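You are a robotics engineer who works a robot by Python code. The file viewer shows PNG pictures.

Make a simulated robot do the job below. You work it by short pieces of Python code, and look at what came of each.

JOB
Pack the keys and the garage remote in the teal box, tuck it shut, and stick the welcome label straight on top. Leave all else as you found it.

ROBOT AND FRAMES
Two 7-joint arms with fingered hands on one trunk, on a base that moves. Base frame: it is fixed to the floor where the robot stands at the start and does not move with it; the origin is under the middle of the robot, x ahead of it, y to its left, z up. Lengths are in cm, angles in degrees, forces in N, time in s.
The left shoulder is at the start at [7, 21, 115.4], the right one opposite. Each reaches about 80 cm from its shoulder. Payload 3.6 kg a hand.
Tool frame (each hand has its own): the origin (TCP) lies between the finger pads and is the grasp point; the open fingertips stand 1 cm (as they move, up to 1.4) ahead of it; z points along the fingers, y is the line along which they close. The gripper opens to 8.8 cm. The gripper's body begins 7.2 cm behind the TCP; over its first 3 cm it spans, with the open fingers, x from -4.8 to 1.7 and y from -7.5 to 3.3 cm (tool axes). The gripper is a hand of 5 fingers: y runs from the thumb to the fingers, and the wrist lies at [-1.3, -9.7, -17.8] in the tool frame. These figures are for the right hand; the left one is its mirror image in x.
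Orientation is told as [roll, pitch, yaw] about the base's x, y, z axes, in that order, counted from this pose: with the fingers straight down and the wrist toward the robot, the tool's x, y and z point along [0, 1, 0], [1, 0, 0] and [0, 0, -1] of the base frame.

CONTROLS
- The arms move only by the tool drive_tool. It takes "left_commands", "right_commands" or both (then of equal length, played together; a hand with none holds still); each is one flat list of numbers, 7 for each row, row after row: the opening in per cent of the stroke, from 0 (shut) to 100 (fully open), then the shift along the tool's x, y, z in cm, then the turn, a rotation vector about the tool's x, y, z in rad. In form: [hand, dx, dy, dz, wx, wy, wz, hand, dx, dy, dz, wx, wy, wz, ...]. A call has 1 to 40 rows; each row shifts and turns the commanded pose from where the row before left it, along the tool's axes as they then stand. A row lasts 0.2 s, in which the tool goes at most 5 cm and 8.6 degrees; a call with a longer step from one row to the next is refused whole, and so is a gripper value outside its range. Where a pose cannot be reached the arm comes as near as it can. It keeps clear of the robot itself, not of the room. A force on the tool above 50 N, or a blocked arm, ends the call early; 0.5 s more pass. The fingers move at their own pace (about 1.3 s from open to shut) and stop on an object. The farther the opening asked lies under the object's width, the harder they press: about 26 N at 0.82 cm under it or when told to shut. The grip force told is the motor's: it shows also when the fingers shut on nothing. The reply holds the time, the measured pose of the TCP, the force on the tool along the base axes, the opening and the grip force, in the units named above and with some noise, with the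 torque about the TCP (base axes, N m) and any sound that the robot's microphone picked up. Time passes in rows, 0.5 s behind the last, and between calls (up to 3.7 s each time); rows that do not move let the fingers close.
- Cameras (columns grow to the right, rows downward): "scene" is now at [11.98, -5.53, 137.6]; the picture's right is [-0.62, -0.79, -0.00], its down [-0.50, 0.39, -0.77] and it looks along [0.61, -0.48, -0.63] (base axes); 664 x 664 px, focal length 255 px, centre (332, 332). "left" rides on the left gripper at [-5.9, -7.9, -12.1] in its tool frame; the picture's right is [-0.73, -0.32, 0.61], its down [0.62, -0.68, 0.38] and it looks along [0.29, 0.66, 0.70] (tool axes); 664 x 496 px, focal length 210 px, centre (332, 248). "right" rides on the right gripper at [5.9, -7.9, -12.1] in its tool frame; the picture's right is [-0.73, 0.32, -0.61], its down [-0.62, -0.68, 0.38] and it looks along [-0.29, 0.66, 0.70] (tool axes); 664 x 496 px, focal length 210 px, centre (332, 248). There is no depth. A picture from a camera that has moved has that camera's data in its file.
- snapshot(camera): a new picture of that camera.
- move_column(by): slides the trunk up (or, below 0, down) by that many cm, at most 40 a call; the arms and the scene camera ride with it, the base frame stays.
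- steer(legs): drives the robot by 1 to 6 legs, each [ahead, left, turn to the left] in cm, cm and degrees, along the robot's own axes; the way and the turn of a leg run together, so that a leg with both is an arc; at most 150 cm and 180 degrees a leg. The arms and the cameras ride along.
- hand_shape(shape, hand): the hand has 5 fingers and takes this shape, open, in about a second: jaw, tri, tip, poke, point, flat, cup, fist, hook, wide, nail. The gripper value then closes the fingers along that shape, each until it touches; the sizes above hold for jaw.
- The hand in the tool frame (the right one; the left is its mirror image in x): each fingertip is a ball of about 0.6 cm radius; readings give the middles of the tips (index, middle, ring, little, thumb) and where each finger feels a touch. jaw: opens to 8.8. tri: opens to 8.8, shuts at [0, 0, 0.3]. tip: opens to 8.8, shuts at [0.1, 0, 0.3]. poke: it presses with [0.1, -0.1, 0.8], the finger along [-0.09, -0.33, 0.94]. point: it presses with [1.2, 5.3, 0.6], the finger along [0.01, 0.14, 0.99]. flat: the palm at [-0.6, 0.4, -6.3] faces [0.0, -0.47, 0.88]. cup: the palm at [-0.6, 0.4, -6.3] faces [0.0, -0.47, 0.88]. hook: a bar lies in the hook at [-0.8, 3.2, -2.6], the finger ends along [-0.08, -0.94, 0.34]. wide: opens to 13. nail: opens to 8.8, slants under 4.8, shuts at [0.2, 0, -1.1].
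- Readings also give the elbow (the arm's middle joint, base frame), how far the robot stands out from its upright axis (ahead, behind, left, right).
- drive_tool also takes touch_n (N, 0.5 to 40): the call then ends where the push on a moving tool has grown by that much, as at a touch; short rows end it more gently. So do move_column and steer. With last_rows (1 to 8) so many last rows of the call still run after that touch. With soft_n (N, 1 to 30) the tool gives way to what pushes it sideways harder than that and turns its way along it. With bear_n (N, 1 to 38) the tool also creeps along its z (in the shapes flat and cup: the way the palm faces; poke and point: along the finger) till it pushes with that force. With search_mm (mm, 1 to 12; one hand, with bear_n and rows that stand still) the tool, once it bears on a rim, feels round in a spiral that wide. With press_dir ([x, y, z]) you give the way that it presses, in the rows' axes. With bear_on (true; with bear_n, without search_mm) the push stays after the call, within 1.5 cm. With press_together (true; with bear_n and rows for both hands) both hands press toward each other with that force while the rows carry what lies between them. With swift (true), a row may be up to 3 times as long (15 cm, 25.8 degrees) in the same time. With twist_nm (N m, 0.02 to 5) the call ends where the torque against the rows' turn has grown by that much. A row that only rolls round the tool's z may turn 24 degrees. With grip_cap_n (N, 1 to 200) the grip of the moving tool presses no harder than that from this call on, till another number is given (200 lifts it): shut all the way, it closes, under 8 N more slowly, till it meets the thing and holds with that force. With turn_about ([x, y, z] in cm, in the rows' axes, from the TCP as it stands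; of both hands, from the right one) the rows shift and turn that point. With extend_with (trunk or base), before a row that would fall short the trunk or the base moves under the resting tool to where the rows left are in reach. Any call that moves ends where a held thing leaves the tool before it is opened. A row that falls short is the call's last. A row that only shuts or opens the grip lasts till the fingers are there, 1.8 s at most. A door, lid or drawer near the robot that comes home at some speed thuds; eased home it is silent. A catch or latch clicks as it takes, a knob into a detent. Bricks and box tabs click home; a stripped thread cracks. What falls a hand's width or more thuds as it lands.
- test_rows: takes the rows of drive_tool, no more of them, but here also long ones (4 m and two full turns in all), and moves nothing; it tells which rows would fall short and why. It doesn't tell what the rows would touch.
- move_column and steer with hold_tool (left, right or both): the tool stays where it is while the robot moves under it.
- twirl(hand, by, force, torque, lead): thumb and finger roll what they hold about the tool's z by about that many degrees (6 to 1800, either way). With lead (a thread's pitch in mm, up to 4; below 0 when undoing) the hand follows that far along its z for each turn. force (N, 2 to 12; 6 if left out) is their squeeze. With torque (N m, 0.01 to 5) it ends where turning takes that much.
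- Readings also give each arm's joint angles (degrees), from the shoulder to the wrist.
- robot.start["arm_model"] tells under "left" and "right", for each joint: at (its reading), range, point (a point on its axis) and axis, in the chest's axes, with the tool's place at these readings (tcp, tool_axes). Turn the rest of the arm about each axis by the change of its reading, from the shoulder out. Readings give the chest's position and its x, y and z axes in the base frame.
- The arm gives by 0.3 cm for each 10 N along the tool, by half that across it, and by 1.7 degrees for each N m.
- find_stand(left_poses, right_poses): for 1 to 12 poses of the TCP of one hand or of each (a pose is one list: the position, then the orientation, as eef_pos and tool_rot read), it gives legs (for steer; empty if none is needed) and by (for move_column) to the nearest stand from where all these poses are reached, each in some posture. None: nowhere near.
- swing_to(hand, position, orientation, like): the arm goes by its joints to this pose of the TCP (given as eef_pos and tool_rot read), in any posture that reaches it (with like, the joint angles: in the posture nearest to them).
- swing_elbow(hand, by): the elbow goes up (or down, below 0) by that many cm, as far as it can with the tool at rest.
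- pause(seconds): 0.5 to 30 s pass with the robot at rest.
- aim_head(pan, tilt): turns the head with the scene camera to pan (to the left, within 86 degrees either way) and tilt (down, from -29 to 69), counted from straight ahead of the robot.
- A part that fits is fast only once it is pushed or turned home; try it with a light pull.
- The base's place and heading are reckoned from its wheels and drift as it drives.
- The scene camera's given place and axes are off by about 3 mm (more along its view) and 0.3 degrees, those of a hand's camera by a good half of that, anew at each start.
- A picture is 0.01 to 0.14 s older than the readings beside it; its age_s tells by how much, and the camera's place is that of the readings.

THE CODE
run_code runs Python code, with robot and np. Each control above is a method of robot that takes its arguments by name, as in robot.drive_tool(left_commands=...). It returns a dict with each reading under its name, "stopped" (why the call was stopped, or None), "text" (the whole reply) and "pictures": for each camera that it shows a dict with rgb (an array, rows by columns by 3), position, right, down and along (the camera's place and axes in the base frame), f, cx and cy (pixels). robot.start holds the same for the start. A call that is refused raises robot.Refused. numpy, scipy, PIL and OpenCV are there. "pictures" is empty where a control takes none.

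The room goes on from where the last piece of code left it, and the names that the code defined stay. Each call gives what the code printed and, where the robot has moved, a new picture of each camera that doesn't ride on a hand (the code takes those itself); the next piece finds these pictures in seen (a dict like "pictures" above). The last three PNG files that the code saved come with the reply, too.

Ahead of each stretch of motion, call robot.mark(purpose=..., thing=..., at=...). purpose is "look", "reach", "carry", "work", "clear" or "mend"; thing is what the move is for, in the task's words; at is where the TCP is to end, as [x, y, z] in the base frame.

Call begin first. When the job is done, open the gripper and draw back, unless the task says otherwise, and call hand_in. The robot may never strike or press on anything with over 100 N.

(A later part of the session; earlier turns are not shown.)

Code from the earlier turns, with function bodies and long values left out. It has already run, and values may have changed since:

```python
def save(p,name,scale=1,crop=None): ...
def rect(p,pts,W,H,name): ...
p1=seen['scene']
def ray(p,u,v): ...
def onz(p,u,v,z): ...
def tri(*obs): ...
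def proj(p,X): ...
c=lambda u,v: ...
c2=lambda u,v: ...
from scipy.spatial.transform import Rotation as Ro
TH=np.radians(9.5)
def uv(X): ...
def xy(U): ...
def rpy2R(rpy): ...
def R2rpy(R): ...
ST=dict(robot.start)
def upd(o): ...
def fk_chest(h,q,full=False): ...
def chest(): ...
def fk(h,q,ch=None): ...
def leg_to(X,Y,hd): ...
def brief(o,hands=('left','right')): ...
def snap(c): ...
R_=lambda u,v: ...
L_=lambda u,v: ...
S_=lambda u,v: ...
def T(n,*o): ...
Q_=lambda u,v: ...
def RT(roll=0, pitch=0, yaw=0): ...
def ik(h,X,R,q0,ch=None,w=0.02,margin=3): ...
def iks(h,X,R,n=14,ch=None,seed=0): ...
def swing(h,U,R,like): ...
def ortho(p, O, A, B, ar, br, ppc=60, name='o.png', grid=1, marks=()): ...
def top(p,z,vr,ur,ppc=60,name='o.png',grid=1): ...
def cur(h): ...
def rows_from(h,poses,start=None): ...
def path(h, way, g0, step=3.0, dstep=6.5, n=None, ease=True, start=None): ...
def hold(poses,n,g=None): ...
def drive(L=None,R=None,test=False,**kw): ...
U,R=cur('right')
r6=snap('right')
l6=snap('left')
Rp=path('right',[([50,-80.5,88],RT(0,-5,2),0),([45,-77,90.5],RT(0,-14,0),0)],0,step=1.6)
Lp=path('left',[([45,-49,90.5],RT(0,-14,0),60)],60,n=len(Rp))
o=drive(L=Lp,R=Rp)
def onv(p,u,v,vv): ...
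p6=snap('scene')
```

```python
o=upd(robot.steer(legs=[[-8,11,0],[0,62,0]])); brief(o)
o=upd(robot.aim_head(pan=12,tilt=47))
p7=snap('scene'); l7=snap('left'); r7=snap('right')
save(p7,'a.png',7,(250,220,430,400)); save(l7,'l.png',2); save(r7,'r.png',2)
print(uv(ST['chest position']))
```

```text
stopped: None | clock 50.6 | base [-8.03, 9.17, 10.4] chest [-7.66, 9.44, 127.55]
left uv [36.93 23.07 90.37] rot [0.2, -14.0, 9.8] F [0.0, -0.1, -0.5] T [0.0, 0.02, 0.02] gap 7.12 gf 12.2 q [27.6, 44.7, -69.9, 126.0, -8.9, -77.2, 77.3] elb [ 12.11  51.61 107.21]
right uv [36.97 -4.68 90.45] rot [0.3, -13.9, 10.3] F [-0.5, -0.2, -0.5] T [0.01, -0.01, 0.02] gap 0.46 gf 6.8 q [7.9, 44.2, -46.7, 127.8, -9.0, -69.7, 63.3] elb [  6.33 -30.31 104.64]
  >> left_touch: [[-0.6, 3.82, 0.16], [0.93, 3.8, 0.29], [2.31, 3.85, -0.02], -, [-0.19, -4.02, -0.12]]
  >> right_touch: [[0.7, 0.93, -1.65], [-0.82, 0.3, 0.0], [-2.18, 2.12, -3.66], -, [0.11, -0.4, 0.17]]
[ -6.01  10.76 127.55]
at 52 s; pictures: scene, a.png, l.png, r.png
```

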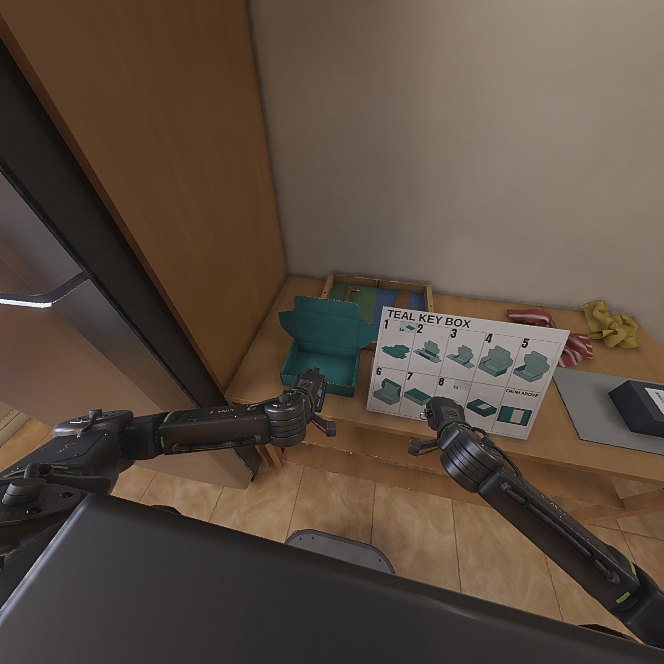

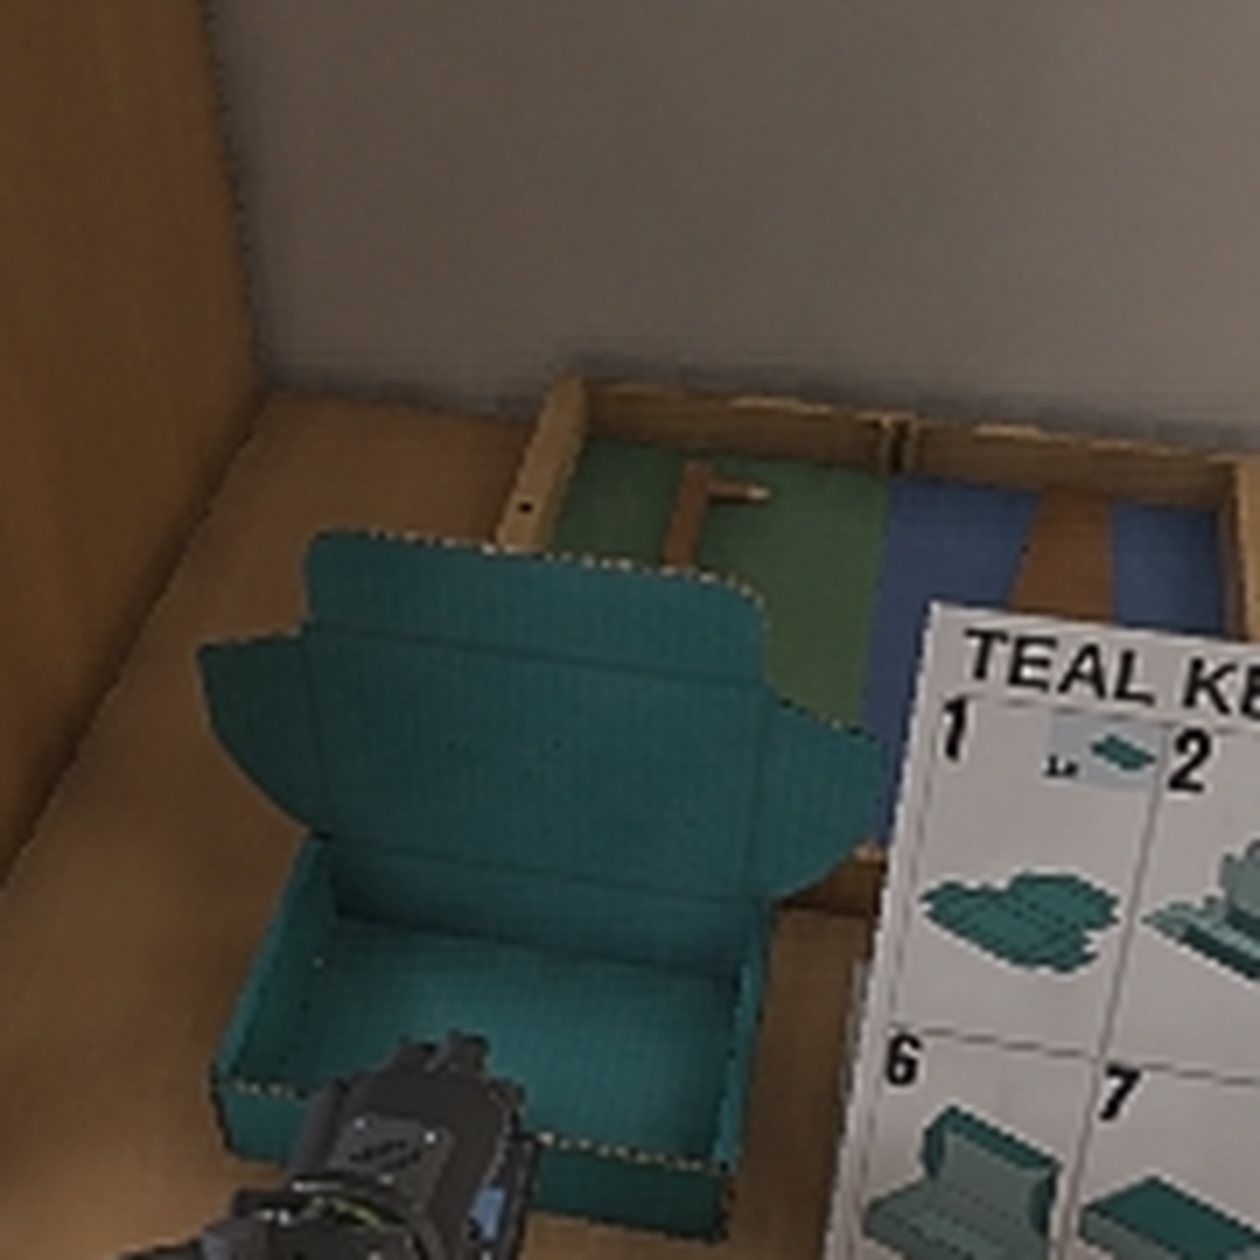

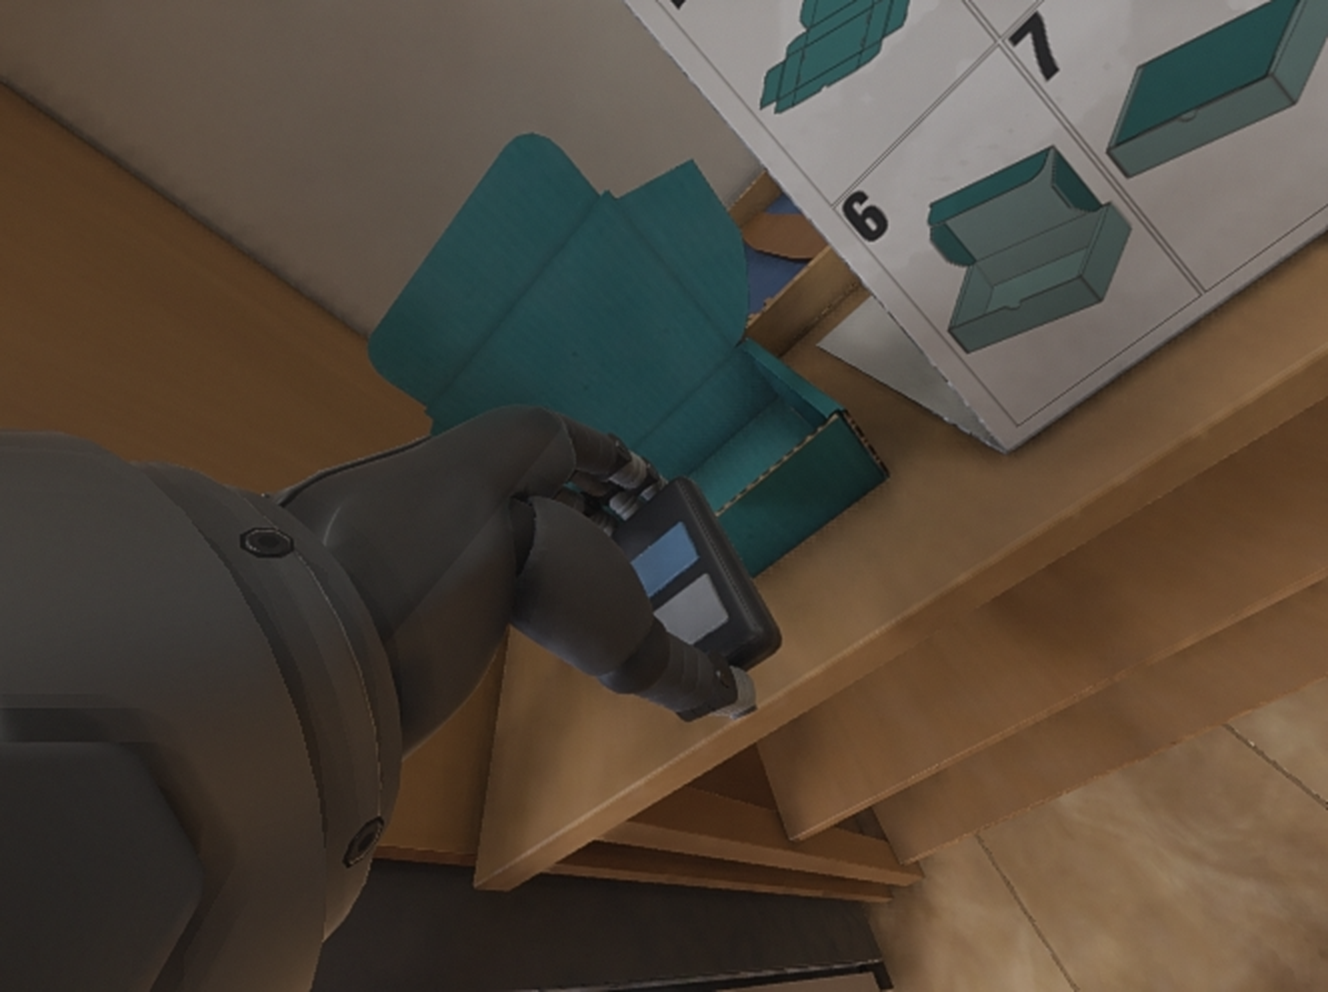

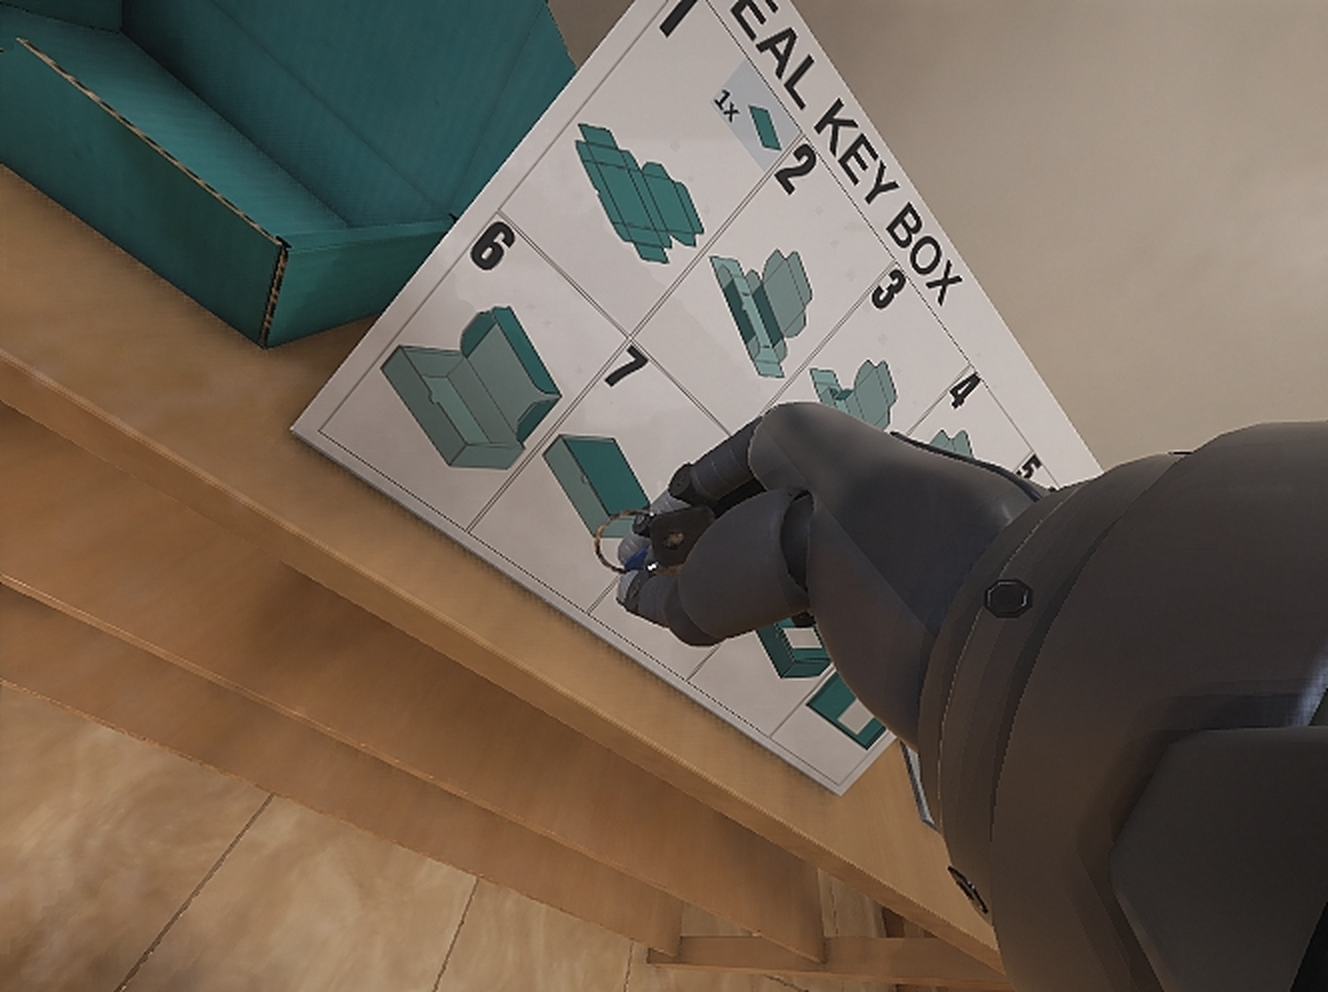

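```python
S_=lambda u,v:(p7,250+u/7,220+v/7); L_=lambda u,v:(l7,u/2,v/2); R_=lambda u,v:(r7,u/2,v/2)
T('FR bottom',S_(720,1240),L_(889,476),R_(266,348))
T('FR top',S_(735,1165),L_(846,408),R_(288,243))
T('BR top',S_(772,908),L_(748,339),R_(455,218))
T('BR in floor',S_(733,975),L_(778,398),R_(350,227))
T('R wing tip',S_(880,745),L_(693,160))
T('R wing root',S_(770,695),L_(617,196))
T('tuck crease R',S_(765,683),L_(608,191))
T('tuck crease L',S_(303,625),L_(426,408))
T('sheet bl',(p7,365.5,409),L_(1008,452),R_(291,430))
T('table FL',(p7,224,394),L_(474,883))
T('fridge corner bottom',(p7,258,475),L_(882,962))
for n,(a,b,z) in dict(FLb=(232,1155,80.1),FLt=(213,1080,86),BLt=(312,838,86),BLin=(340,915,80.4),tabBL=(268,395,80.1),trayFront=(790,905,80.1)).items(): print(n,uv(onz(*S_(a,b),z)))
print('sheet tl',onv(*S_(932,603),9.3))
for n,(a,b) in dict(d1=(88,278),d2=(50,303),d3=(0,170),panel=(218,385),panel2=(0,30)).items(): print(n,[onv(p7,a,b,vv).round(1) for vv in (51,55,58,62)])
save(l7,'l.png',4,(170,50,460,310))
```

```text
FR bottom [44.45 14.65 79.94] [0.16 0.23 0.1 ]
FR top [44.24 14.52 86.21] [0.3  0.4  0.23]
BR top [57.39 15.06 86.45] [0.33 0.38 0.32]
BR in floor [53.19 16.69 84.13] [1.89 1.05 1.47]
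R wing tip [58.52 11.27 96.78] [0.16 0.16]
R wing root [58.51 15.93 98.67] [0.11 0.11]
tuck crease R [58.57 16.17 99.22] [0.13 0.13]
tuck crease L [57.65 35.29 99.42] [0.02 0.02]
sheet bl [41.26 10.4  80.17] [0.32 0.31 0.04]
table FL [36.97 52.61 79.65] [0.37 0.37]
fridge corner bottom [31.51 54.77 11.14] [0.01 0.01]
FLb [43.95 36.21 80.1 ]
FLt [43.95 36.17 86.  ]
BLt [57.56 36.37 86.  ]
BLin [57.63 35.6  80.4 ]
tabBL [98.57 53.64 80.1 ]
trayFront [63.29 14.25 80.1 ]
sheet tl [88.23  9.3  79.36]
d1 [array([ 27.7,  51. , 128.3]), array([ 29.9,  55. , 126.2]), array([ 31.5,  58. , 124.6]), array([ 33.7,  62. , 122.5])]
d2 [array([ 22.4,  51. , 128.4]), array([ 24. ,  55. , 126.3]), array([ 25.2,  58. , 124.7]), array([ 26.8,  62. , 122.6])]
d3 [array([ 27.9,  51. , 141. ]), array([ 30.1,  55. , 140.2]), array([ 31.8,  58. , 139.6]), array([ 34. ,  62. , 138.8])]
panel [array([36. , 51. , 87.6]), array([39. , 55. , 81.3]), array([41.3, 58. , 76.5]), array([44.3, 62. , 70.2])]
panel2 [array([ 36.2,  51. , 150.4]), array([ 39.2,  55. , 150.6]), array([ 41.5,  58. , 150.7]), array([ 44.6,  62. , 150.9])]
at 52 s; pictures: l.png
```

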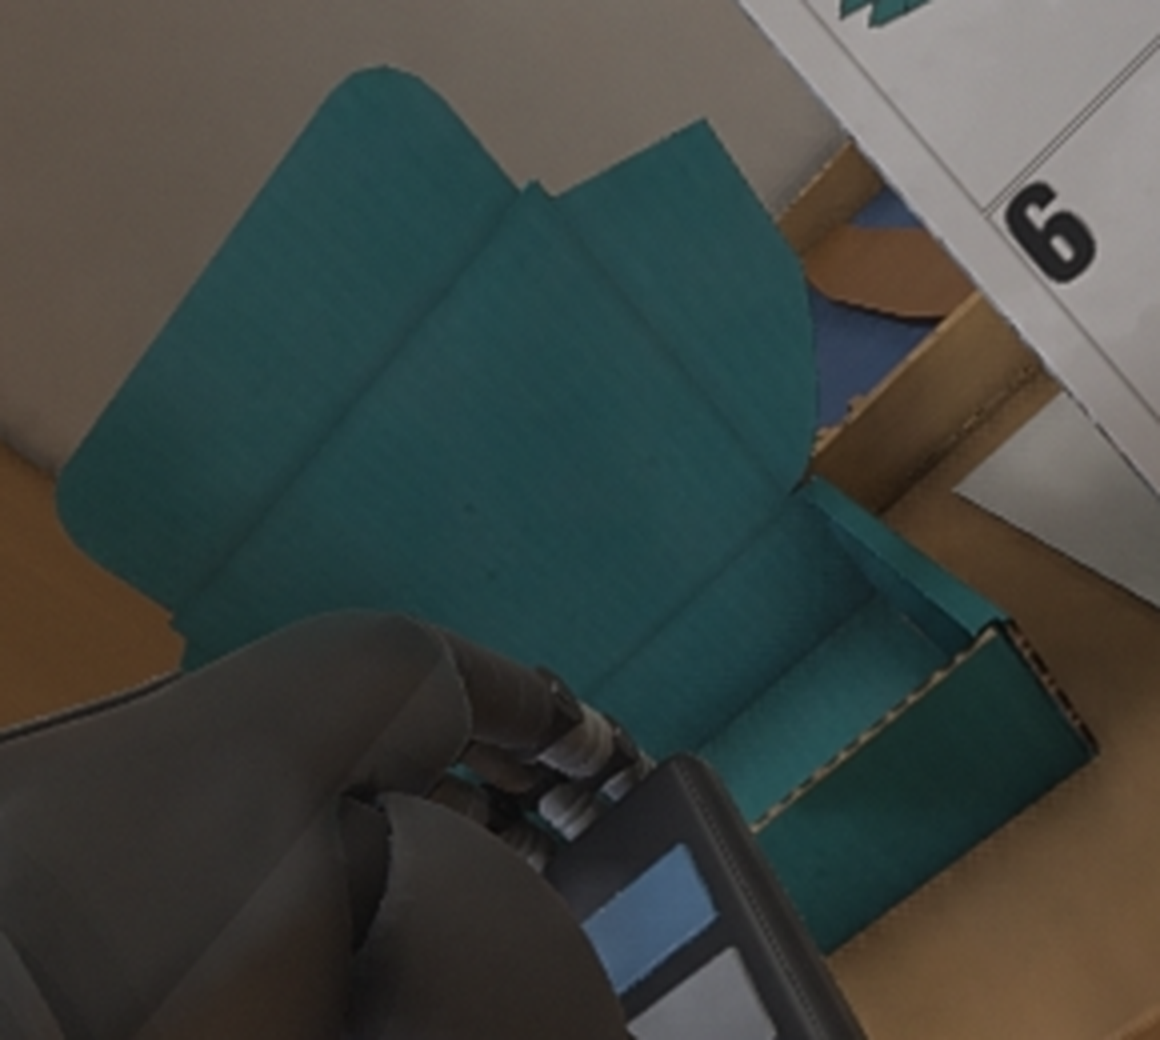

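```python
robot.mark(purpose='carry',thing='garage remote',at=xy([50.6,27.8,82.0]).tolist())
Lp=path('left',[([45,26,91],RT(0,-7,1),60),([50.3,27.8,88.6],RT(0,-1,1.2),60)],60,step=2.2)
print(drive(L=Lp,test=True)['text'])
o=drive(L=Lp); brief(o,['left'])
l8=snap('left'); p8=snap('scene'); save(l8,'l.png',2)
top(l8,86.2,(40,10),(40,62),40,'a.png')
```

```text
every row is in reach
left fingertips at the last pose, as now bent (base frame): [[49.3, 35.9, 88.3], [49.0, 37.3, 88.4], [48.9, 38.7, 88.7], [48.1, 39.9, 89.9], [40.8, 34.8, 88.3]]
stopped: None | clock 54.5 | base [-8.03, 9.17, 10.4] chest [-7.69, 9.48, 127.49]
left uv [50.3 27.7 88.6] rot [-0.1, -0.9, 10.5] F [0.0, 0.6, -1.0] T [0.01, -0.01, 0.01] gap 7.26 gf 12.3 q [43.5, 38.1, -63.9, 94.3, 23.3, -63.3, 57.6] elb [ 18.55  49.04 109.69]
  >> left_touch: [[-0.5, 3.78, 0.18], [0.95, 3.78, 0.32], [2.29, 3.81, 0.01], -, [-0.06, -3.96, -0.23]]
  >> right_touch: [[0.67, 0.91, -1.6], [-0.8, 0.31, 0.05], [-2.13, 2.09, -3.68], -, [0.17, -0.47, 0.04]]
  >> left joints allow a turn about the tool's z of: [120.0, -30.0]
at 54 s; pictures: scene, l.png, a.png
```

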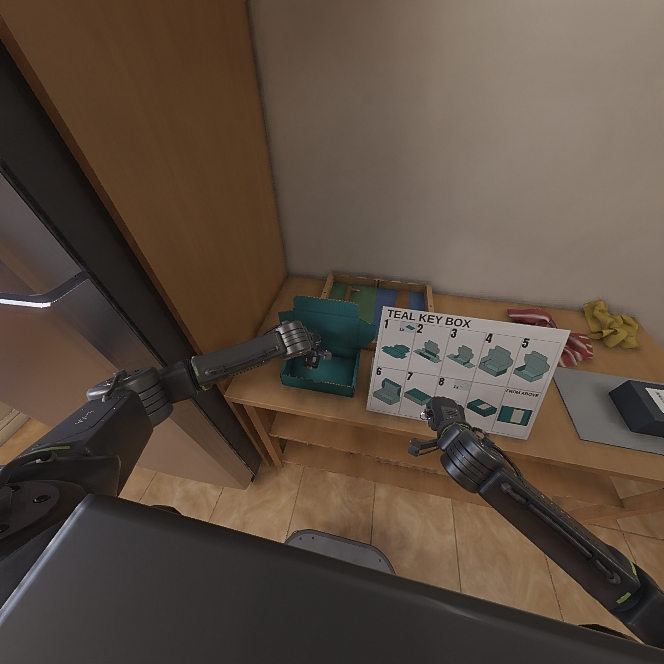

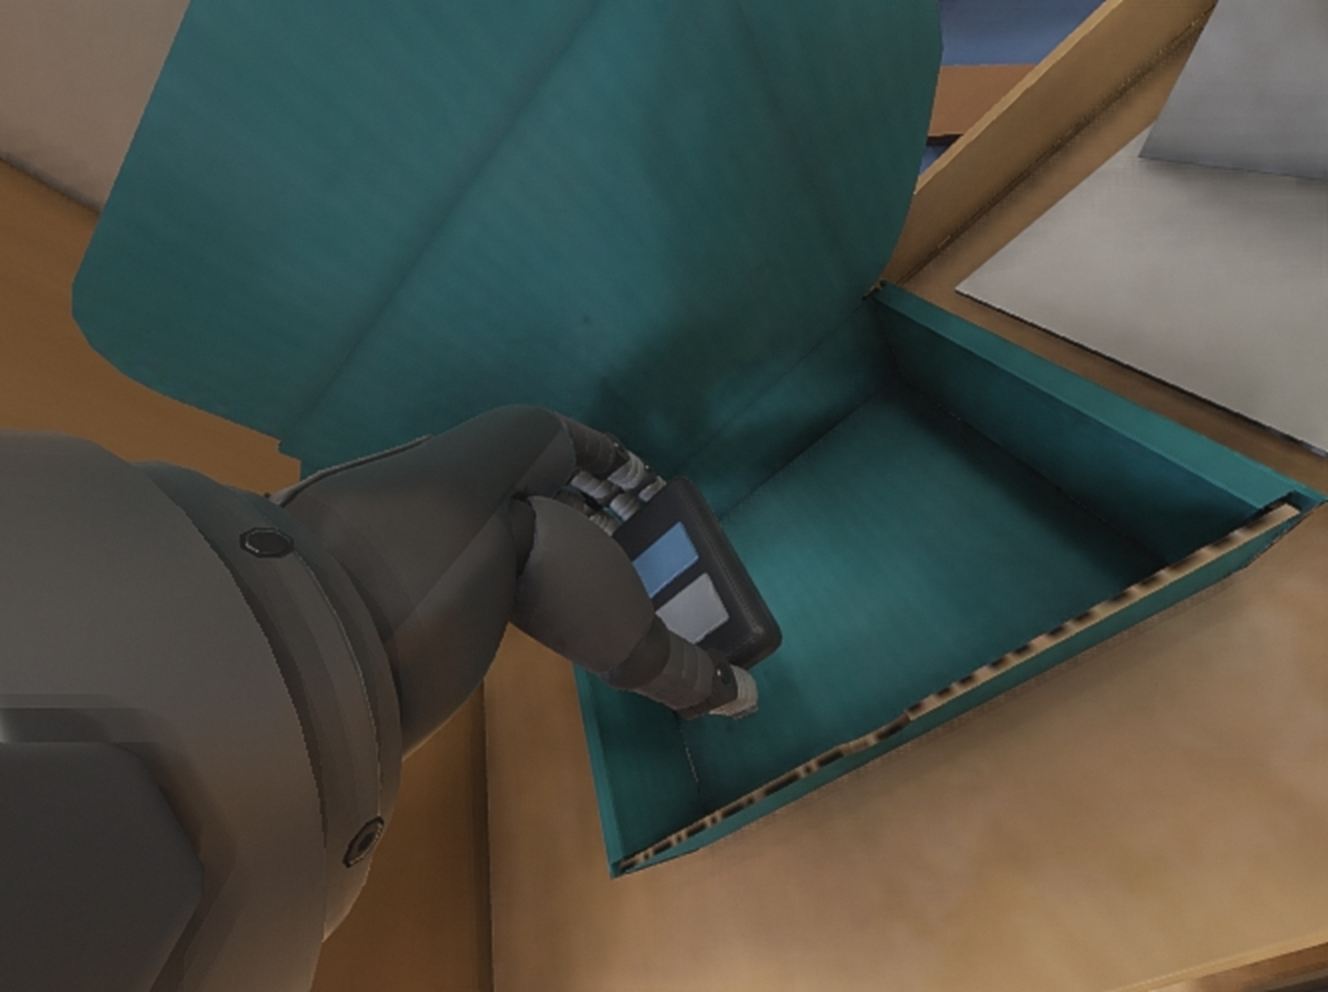

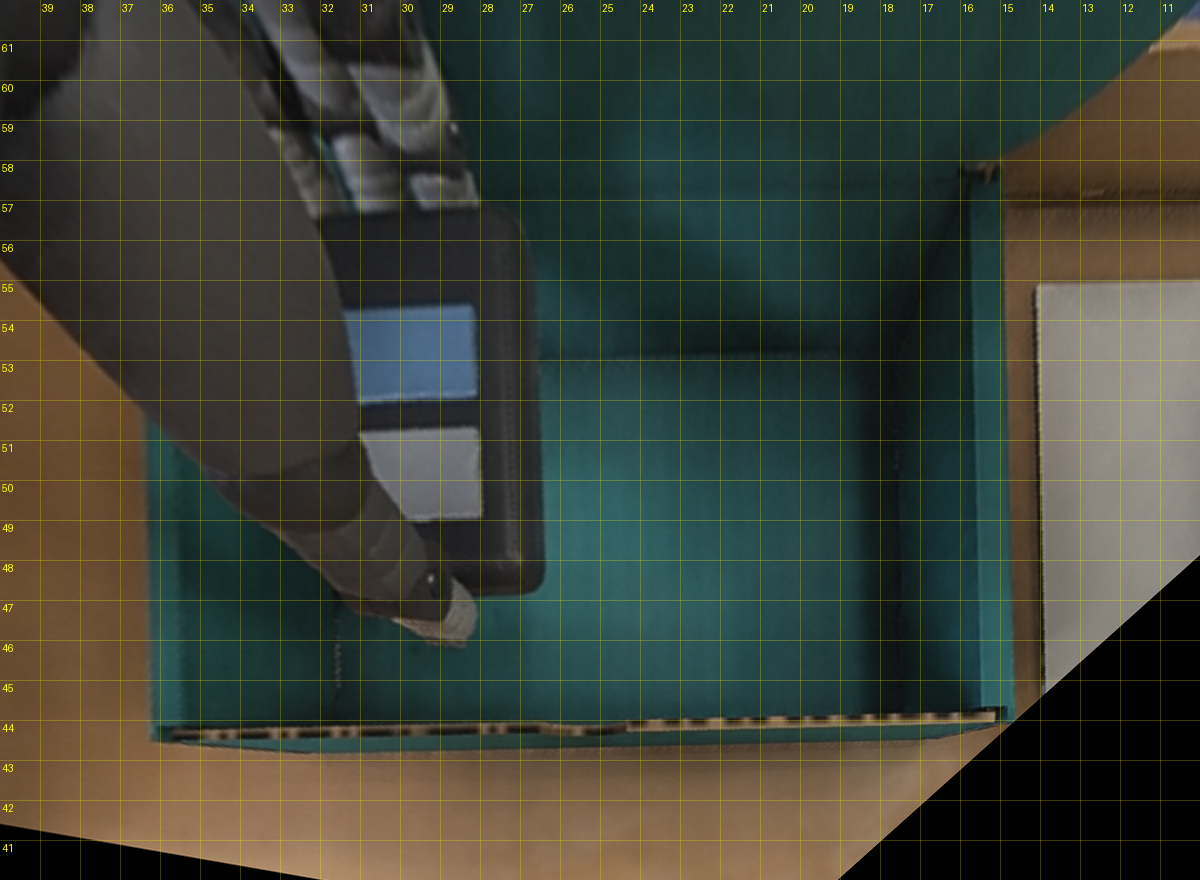

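```python
RB=RT(0,0,1.3)
Lp=path('left',[([50.5,27.8,82.8],RB,60)],60,step=1.6)
o=drive(L=Lp); brief(o,['left'])
Lp=path('left',[([50.5,27.8,81.4],RB,60)],60,step=0.25,ease=False)
o=drive(L=Lp,touch_n=3); brief(o,['left'])
l9=snap('left'); save(l9,'l.png',2)
```

```text
stopped: None | clock 56.0 | base [-8.03, 9.17, 10.4] chest [-7.67, 9.47, 127.49]
left uv [50.67 27.86 82.84] rot [0.4, -0.1, 11.1] F [-0.4, 0.6, -0.3] T [-0.01, -0.01, -0.01] gap 7.25 gf 11.9 q [40.2, 33.8, -64.9, 84.0, 19.5, -56.3, 57.7] elb [ 18.64  46.82 107.48]
  >> left_touch: [[-0.53, 3.85, 0.03], [0.92, 3.8, 0.23], [2.29, 3.8, 0.03], -, [-0.06, -4.0, -0.16]]
  >> right_touch: [[0.61, 0.98, -1.62], [-0.79, 0.3, 0.03], [-2.18, 2.07, -3.64], -, [0.16, -0.42, 0.17]]
  >> left joints allow a turn about the tool's z of: [40.0, -40.0]
stopped: None | clock 57.7 | base [-8.03, 9.17, 10.4] chest [-7.63, 9.53, 127.59]
left uv [50.36 27.85 81.52] rot [-0.2, -0.2, 10.6] F [0.7, 0.3, 2.6] T [0.03, -0.01, -0.04] gap 7.16 gf 12.5 q [40.0, 33.4, -66.6, 82.0, 18.9, -53.4, 58.8] elb [ 18.61  46.52 107.51]
  >> left_touch: [[-0.45, 3.8, 0.15], [0.94, 3.82, 0.32], [2.37, 3.79, 0.06], -, [-0.18, -3.98, -0.07]]
  >> right_touch: [[0.57, 0.88, -1.57], [-0.83, 0.24, 0.03], [-2.18, 2.12, -3.68], -, [0.26, -0.35, 0.15]]
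  >> left joints allow a turn about the tool's z of: [40.0, -40.0]
at 58 s; pictures: scene, l.png
```

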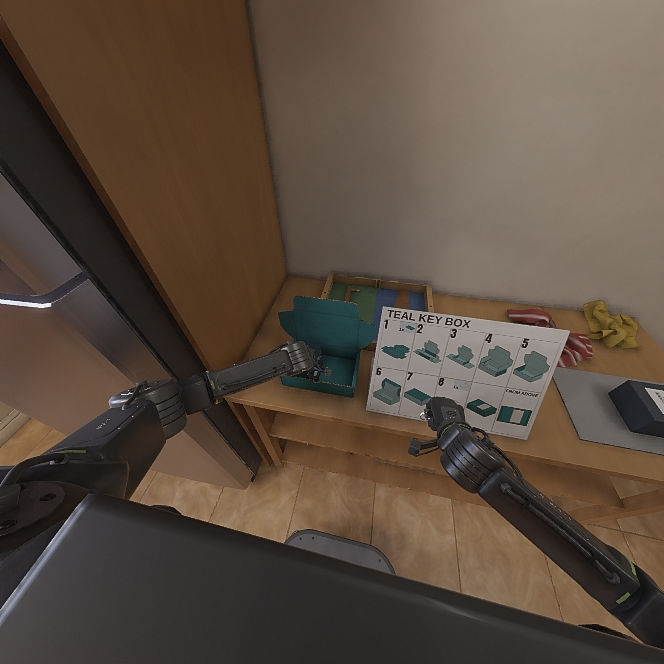

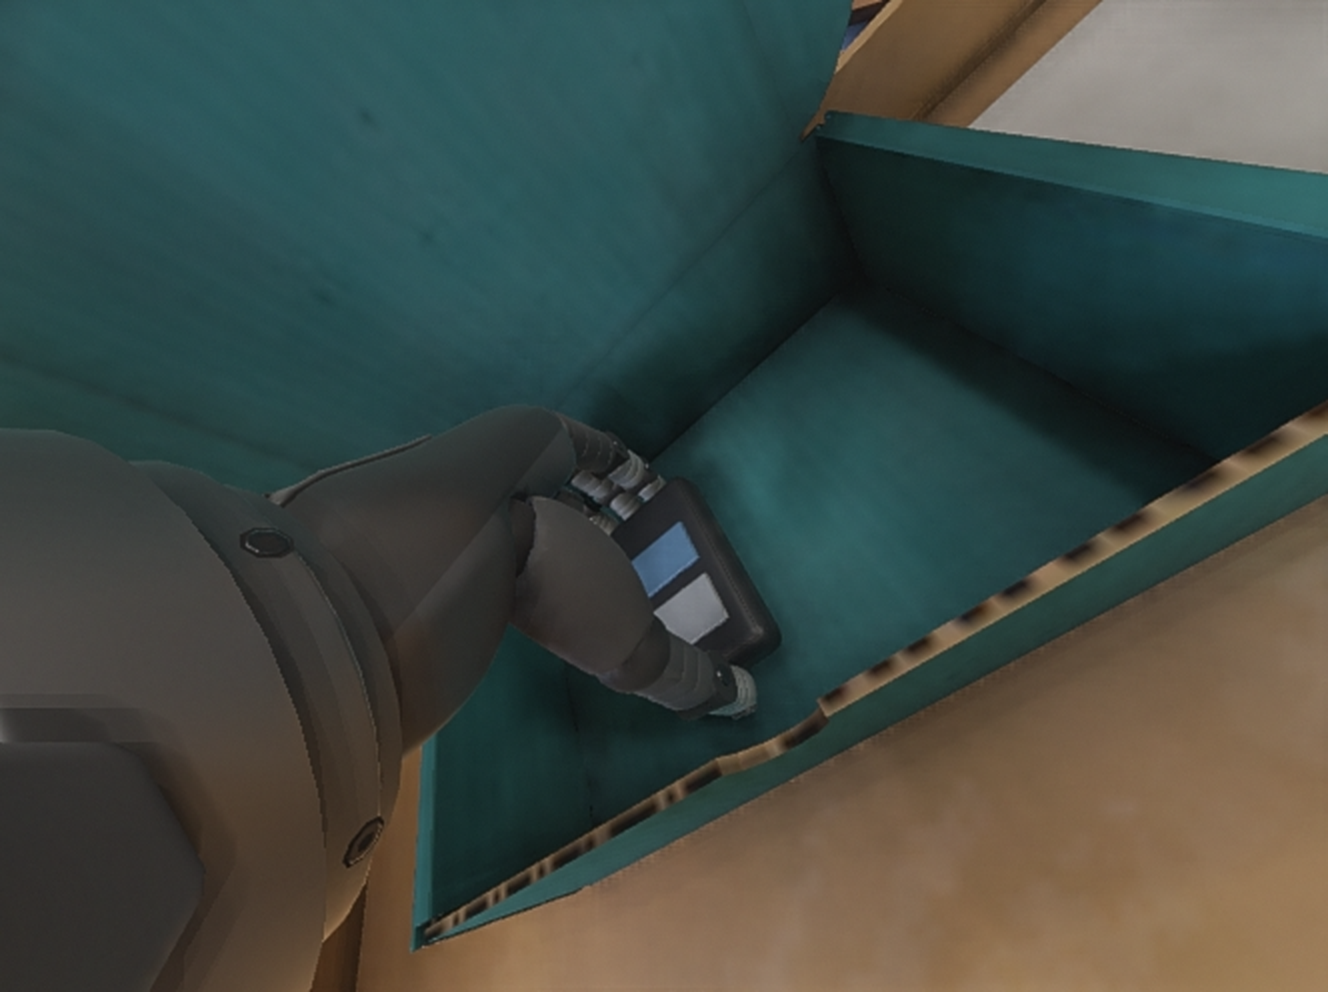

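```python
def mkch(u,v,z,hd): 
    return (xy([u,v,z]),Ro.from_euler('z',TH+np.radians(hd)).as_matrix())
BOX=dict(u=57.6,v=25.55,z=86.2,yaw=1.2)
def B2T(P):  # box frame (origin: middle of hinge; x away from robot, y left) -> table frame
    a=np.radians(BOX['yaw']); P=np.array(P,float)
    return np.array([BOX['u']+np.cos(a)*P[0]-np.sin(a)*P[1],BOX['v']+np.sin(a)*P[0]+np.cos(a)*P[1],BOX['z']+P[2]])
def lidpt(th,s,y,n):
    t=np.radians(th); return B2T([-s*np.cos(t)-n*np.sin(t),y,s*np.sin(t)-n*np.cos(t)])
def RBx(roll=0,pitch=0,yaw=0): return RT(roll,pitch,yaw+BOX['yaw'])
def tcp_for(pt,R,off):  # TCP so that the tool point off lies at pt
    return np.array(pt)-uv(R@np.array(off,float))
def chain(h,poses,q,ch,w=0.05):
    for nm,(U,R) in poses:
        q,e,a=ik(h,xy(U),R,q,ch,w=w); pts=fk(h,q,ch)[2]
        print('  ',h,nm,q.round(0),'err %.1f %.1f'%(e,a),'elbow',uv(pts[3]).round(0),'wrist',uv(pts[5]).round(0))
    return q
Rm=RBx(0,-22,0)
PL=[('F0',(tcp_for(lidpt(68,9.3,12.7,-0.8),Rm,[-0.5,4.9,0.2]),Rm)),('F1',(tcp_for(lidpt(68,9.3,7.9,2.5),Rm,[-0.5,4.9,0.2]),Rm)),('H',(lidpt(68,16.3,1,0),Rm)),('H2',(lidpt(68,16.3,5,0),Rm)),('C',(np.array([45,29,89.]),RBx(0,-15,0)))]
PR=[('keys',(np.array([49.5,21.8,81.5]),RBx())),('H0',(lidpt(90,16.3,-1,0),Rm)),('H',(lidpt(68,16.3,-1,0),Rm)),('F0',(tcp_for(lidpt(68,9.3,-8.7,-0.8),Rm,[0.7,4.9,0.2]),Rm)),('F1',(tcp_for(lidpt(68,9.3,-3.9,2.5),Rm,[0.7,4.9,0.2]),Rm))]
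for cfg in [(-6,10.8,127.5,0.9),(-6,10.8,135,0.9),(-4,10,135,15)]:
    print(cfg); ch=mkch(*cfg)
    chain('left',PL,ST['left_joint angles'],ch); chain('right',PR,[40,20,-50,70,20,-50,45],ch)
```

```text
(-6, 10.8, 127.5, 0.9)
   left F0 [ 32.  57. -56. 106.   3. -46.  70.] err 0.0 0.0 elbow [ 11.  57. 112.] wrist [ 34.  40. 106.]
   left F1 [ 28.  53. -57. 112.  -5. -54.  73.] err 0.0 0.0 elbow [ 11.  55. 110.] wrist [ 31.  35. 105.]
   left H [ 43.  41. -57. 113.   6. -70.  63.] err 0.0 0.0 elbow [ 18.  50. 110.] wrist [ 36.  27. 114.]
   left H2 [ 41.  47. -55. 113.   9. -65.  63.] err 0.0 0.0 elbow [ 16.  53. 112.] wrist [ 36.  31. 114.]
   left C [ 29.  45. -61. 111.  -2. -61.  71.] err 0.0 0.0 elbow [ 13.  52. 108.] wrist [ 31.  30. 104.]
   right keys [ 41. -10. -62.  50.  -1. -61.  63.] err 0.0 0.0 elbow [ 22.  -2. 106.] wrist [40. 20. 99.]
   right H0 [ 55. -11. -60.  64.  -9. -71.  63.] err 0.0 0.0 elbow [ 26.  -1. 112.] wrist [ 42.  23. 115.]
   right H [ 40. -11. -54.  80. -22. -78.  56.] err 0.0 0.0 elbow [ 21.  -1. 106.] wrist [ 36.  23. 114.]
   right F0 [ 30.   3. -54.  89. -22. -70.  59.] err 0.0 0.0 elbow [ 18.  -9. 102.] wrist [ 35.  14. 106.]
   right F1 [ 28.  -3. -58.  86. -29. -72.  63.] err 0.0 0.0 elbow [ 17.  -6. 101.] wrist [ 32.  19. 105.]
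(-6, 10.8, 135, 0.9)
   left F0 [ 24.  49. -54.  94.  -8. -38.  74.] err 0.0 0.0 elbow [ 11.  54. 116.] wrist [ 34.  40. 106.]
   left F1 [ 20.  45. -54. 100. -15. -45.  76.] err 0.0 0.0 elbow [ 10.  52. 114.] wrist [ 31.  35. 105.]
   left H [ 33.  37. -55. 104.  -4. -61.  65.] err 0.0 0.0 elbow [ 16.  49. 114.] wrist [ 36.  27. 114.]
   left H2 [ 32.  43. -54. 105.  -1. -56.  65.] err 0.0 0.0 elbow [ 14.  51. 115.] wrist [ 36.  31. 114.]
   left C [ 21.  39. -57.  98. -11. -51.  72.] err 0.0 0.0 elbow [ 11.  50. 112.] wrist [ 31.  30. 104.]
   right keys [ 46. -20. -84.  19.  11. -39.  75.] err 0.7 0.5 elbow [ 21.   4. 116.] wrist [ 39.  20. 100.]
   right H0 [ 60. -10. -81.  53.  -1. -63.  81.] err 0.0 0.0 elbow [ 27.  -2. 120.] wrist [ 42.  23. 115.]
   right H [ 55.  -4. -84.  71.  -4. -74.  85.] err 0.0 0.0 elbow [ 26.  -5. 118.] wrist [ 36.  23. 114.]
   right F0 [ 48.   9. -88.  77. -11. -67.  92.] err 0.0 0.0 elbow [ 24. -12. 115.] wrist [ 35.  14. 106.]
   right F1 [ 46.   2. -90.  72. -14. -71.  94.] err 0.0 0.0 elbow [ 23.  -8. 114.] wrist [ 32.  19. 105.]
(-4, 10, 135, 15)
   left F0 [ 34.  35. -62.  87.  -3. -35.  61.] err 0.0 0.0 elbow [  9.  51. 114.] wrist [ 34.  40. 106.]
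   left F1 [ 28.  32. -61.  93. -11. -41.  65.] err 0.0 0.0 elbow [  7.  50. 112.] wrist [ 31.  35. 105.]
   left H [ 39.  22. -62.  96.  -2. -57.  57.] err 0.0 0.0 elbow [ 14.  46. 113.] wrist [ 36.  27. 114.]
   left H2 [ 39.  28. -61.  97.   1. -54.  56.] err 0.0 0.0 elbow [ 12.  49. 114.] wrist [ 36.  31. 114.]
   left C [ 28.  27. -64.  91.  -8. -47.  62.] err 0.0 0.0 elbow [  8.  47. 110.] wrist [ 31.  30. 104.]
   right keys [ 32.   2. -58.  54.  -8. -58.  74.] err 0.0 0.0 elbow [ 25.  -2. 110.] wrist [40. 20. 99.]
   right H0 [ 42.   6. -56.  78. -17. -75.  70.] err 0.0 0.0 elbow [ 29.  -3. 113.] wrist [ 42.  23. 115.]
   right H [ 28.   2. -49.  89. -30. -78.  63.] err 0.0 0.0 elbow [ 23.  -3. 109.] wrist [ 36.  23. 114.]
   right F0 [ 18.  14. -48.  93. -31. -68.  70.] err 0.0 0.0 elbow [ 20. -11. 107.] wrist [ 35.  14. 106.]
   right F1 [ 17.   7. -52.  88. -37. -70.  74.] err 0.0 0.0 elbow [ 19.  -7. 106.] wrist [ 32.  19. 105.]
at 58 s; pictures: none, as the robot has not moved
```

```python
robot.mark(purpose='clear',thing='garage remote',at=xy([48.3,38.7,98.8]).tolist())
U,R=cur('left')
o=drive(L=[(U,R,95)]*2); brief(o,['left'])
Rm=RBx(0,-22,0)
ULpre=tcp_for(lidpt(68,15,12.7,-1.0),Rm,[-0.5,4.9,0.2]); print(ULpre)
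Lp=path('left',[([50.4,27.85,85],RB,95),([50.2,28.2,89],RT(0,-3,1.3),95),([48.8,33,95],RBx(0,-14,0),100),(ULpre,Rm,100)],95,step=2.2)
o=drive(L=Lp); brief(o,['left'])
robot.mark(purpose='carry',thing='keys',at=xy([49.5,21.8,81.5]).tolist())
Rp=path('right',[([39.5,12,91],RT(0,-12,3),0),([45,20,90.5],RT(0,-7,4),0),([49.3,21.6,87.5],RT(0,-2,3),0),([49.5,21.6,82.8],RT(0,0,2),0)],0,step=2.6)
print(drive(R=Rp,test=True)['text'])
l10=snap('left'); save(l10,'l.png',2)
```

```text
stopped: None | clock 59.1 | base [-8.03, 9.17, 10.4] chest [-7.6, 9.54, 127.58]
left uv [50.49 27.79 81.5 ] rot [-0.2, -0.1, 10.6] F [-0.8, -0.3, 0.5] T [-0.02, 0.03, -0.02] gap 8.0 gf 0.0 q [39.9, 33.4, -66.6, 82.0, 18.9, -53.3, 58.8] elb [ 18.6   46.69 107.72]
  >> left_mean force: [0.14, 0.01, 1.16]
  >> right_mean force: [0.05, 0.17, -0.25]
  >> right_touch: [[0.58, 0.89, -1.64], [-0.81, 0.27, -0.04], [-2.24, 2.11, -3.71], -, [0.23, -0.37, 0.14]]
  >> left joints allow a turn about the tool's z of: [40.0, -40.0]
[48.02 38.55 98.83]
stopped: None | clock 62.5 | base [-8.03, 9.17, 10.4] chest [-7.69, 9.54, 127.45]
left uv [48.01 38.69 98.79] rot [-0.2, -21.7, 10.8] F [0.2, 0.4, 0.1] T [-0.01, 0.0, -0.06] gap 8.71 gf 0.1 q [34.5, 64.5, -55.1, 117.1, 9.6, -51.2, 69.9] elb [ 10.03  58.4  115.72]
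  >> right_touch: [[0.65, 0.89, -1.64], [-0.8, 0.3, -0.08], [-2.18, 2.09, -3.71], -, [0.17, -0.44, 0.1]]
  >> left joints allow a turn about the tool's z of: [40.0, -30.0]
every row is in reach
right fingertips at the last pose, as now bent (base frame): [[45.6, 30.2, 82.5], [46.0, 28.8, 82.6], [45.3, 27.3, 88.3], [45.5, 26.3, 88.7], [44.5, 29.2, 82.7]]
at 63 s; pictures: scene, l.png
```

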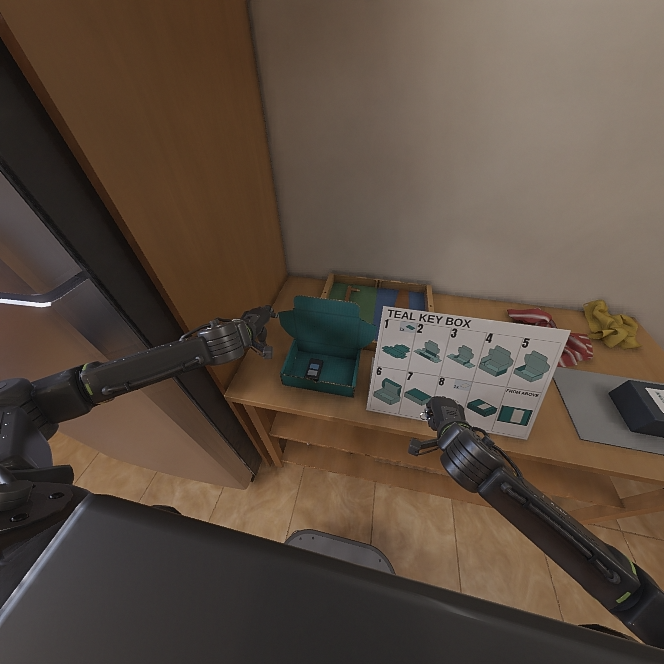

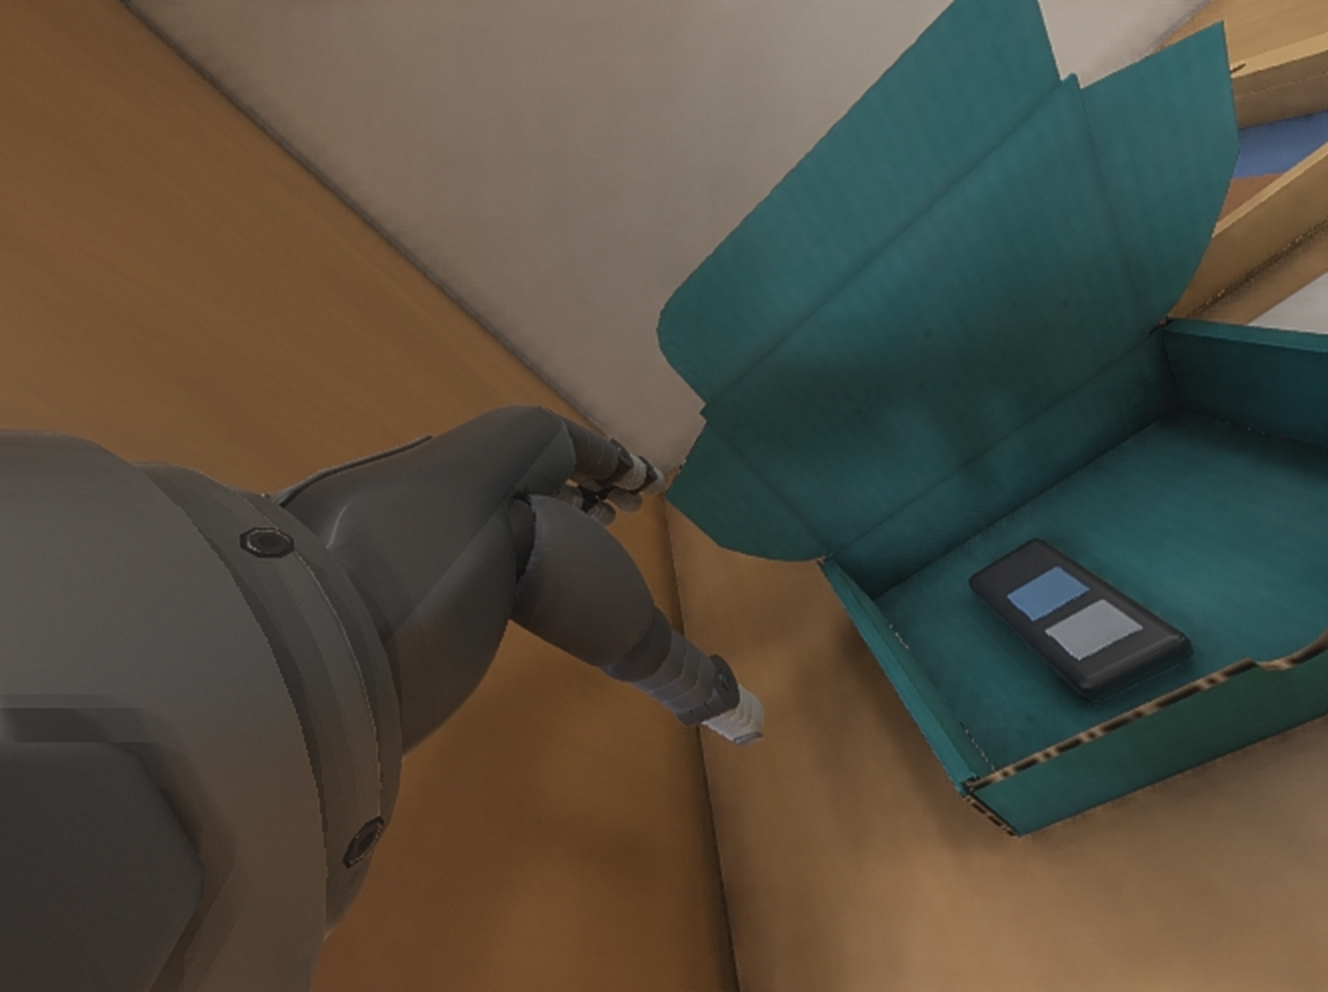

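```python
o=drive(R=Rp); brief(o,['right'])
if not o['stopped']:
    Rp=path('right',[([49.5,21.6,81.0],RT(0,0,2),0)],0,step=0.25,ease=False)
    o=drive(R=Rp,touch_n=2.5); brief(o,['right'])
l11=snap('left'); r11=snap('right'); save(l11,'l.png',2); save(r11,'r.png',2)
```

```text
stopped: None | clock 66.5 | base [-8.03, 9.17, 10.4] chest [-7.63, 9.76, 127.58]
right uv [49.44 21.53 82.72] rot [-0.2, -0.1, 11.5] F [0.1, 0.9, 0.8] T [0.04, 0.0, 0.0] gap 0.52 gf 7.2 q [44.7, -7.6, -69.4, 54.3, 5.2, -63.4, 66.1] elb [ 22.69  -3.39 106.77]
  >> right_touch: [[0.82, 0.99, -1.66], [-0.66, 0.25, -0.02], [-2.21, 2.06, -3.75], -, [0.18, -0.33, 0.23]]
  >> right joints allow a turn about the tool's z of: [20.0, -80.0]
stopped: stopped in row 7 (right hand): the force on the tool changed by as much as was asked; the commanded pose now lies on the row's line, as far along as the tool got | clock 68.6 | base [-8.03, 9.17, 10.4] chest [-7.64, 9.77, 127.59]
right uv [49.63 21.76 81.26] rot [-0.1, 0.0, 11.5] F [0.2, 0.2, 0.3] T [-0.03, -0.01, -0.03] gap 0.43 gf 8.0 q [49.6, -7.9, -80.7, 49.6, 13.1, -59.2, 72.8] elb [ 24.05  -2.75 108.74]
  >> right_touch: [[0.66, 0.95, -1.59], [-0.92, 0.35, 0.04], [-2.2, 2.16, -3.99], -, [0.12, -0.43, 0.22]]
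  >> right joints allow a turn about the tool's z of: [20.0, -50.0]
  >> stopped in row 7 (right hand): the force on the tool changed by as much as was asked; the commanded pose now lies on the row's line, as far along as the tool got
at 69 s; pictures: scene, l.png, r.png
```

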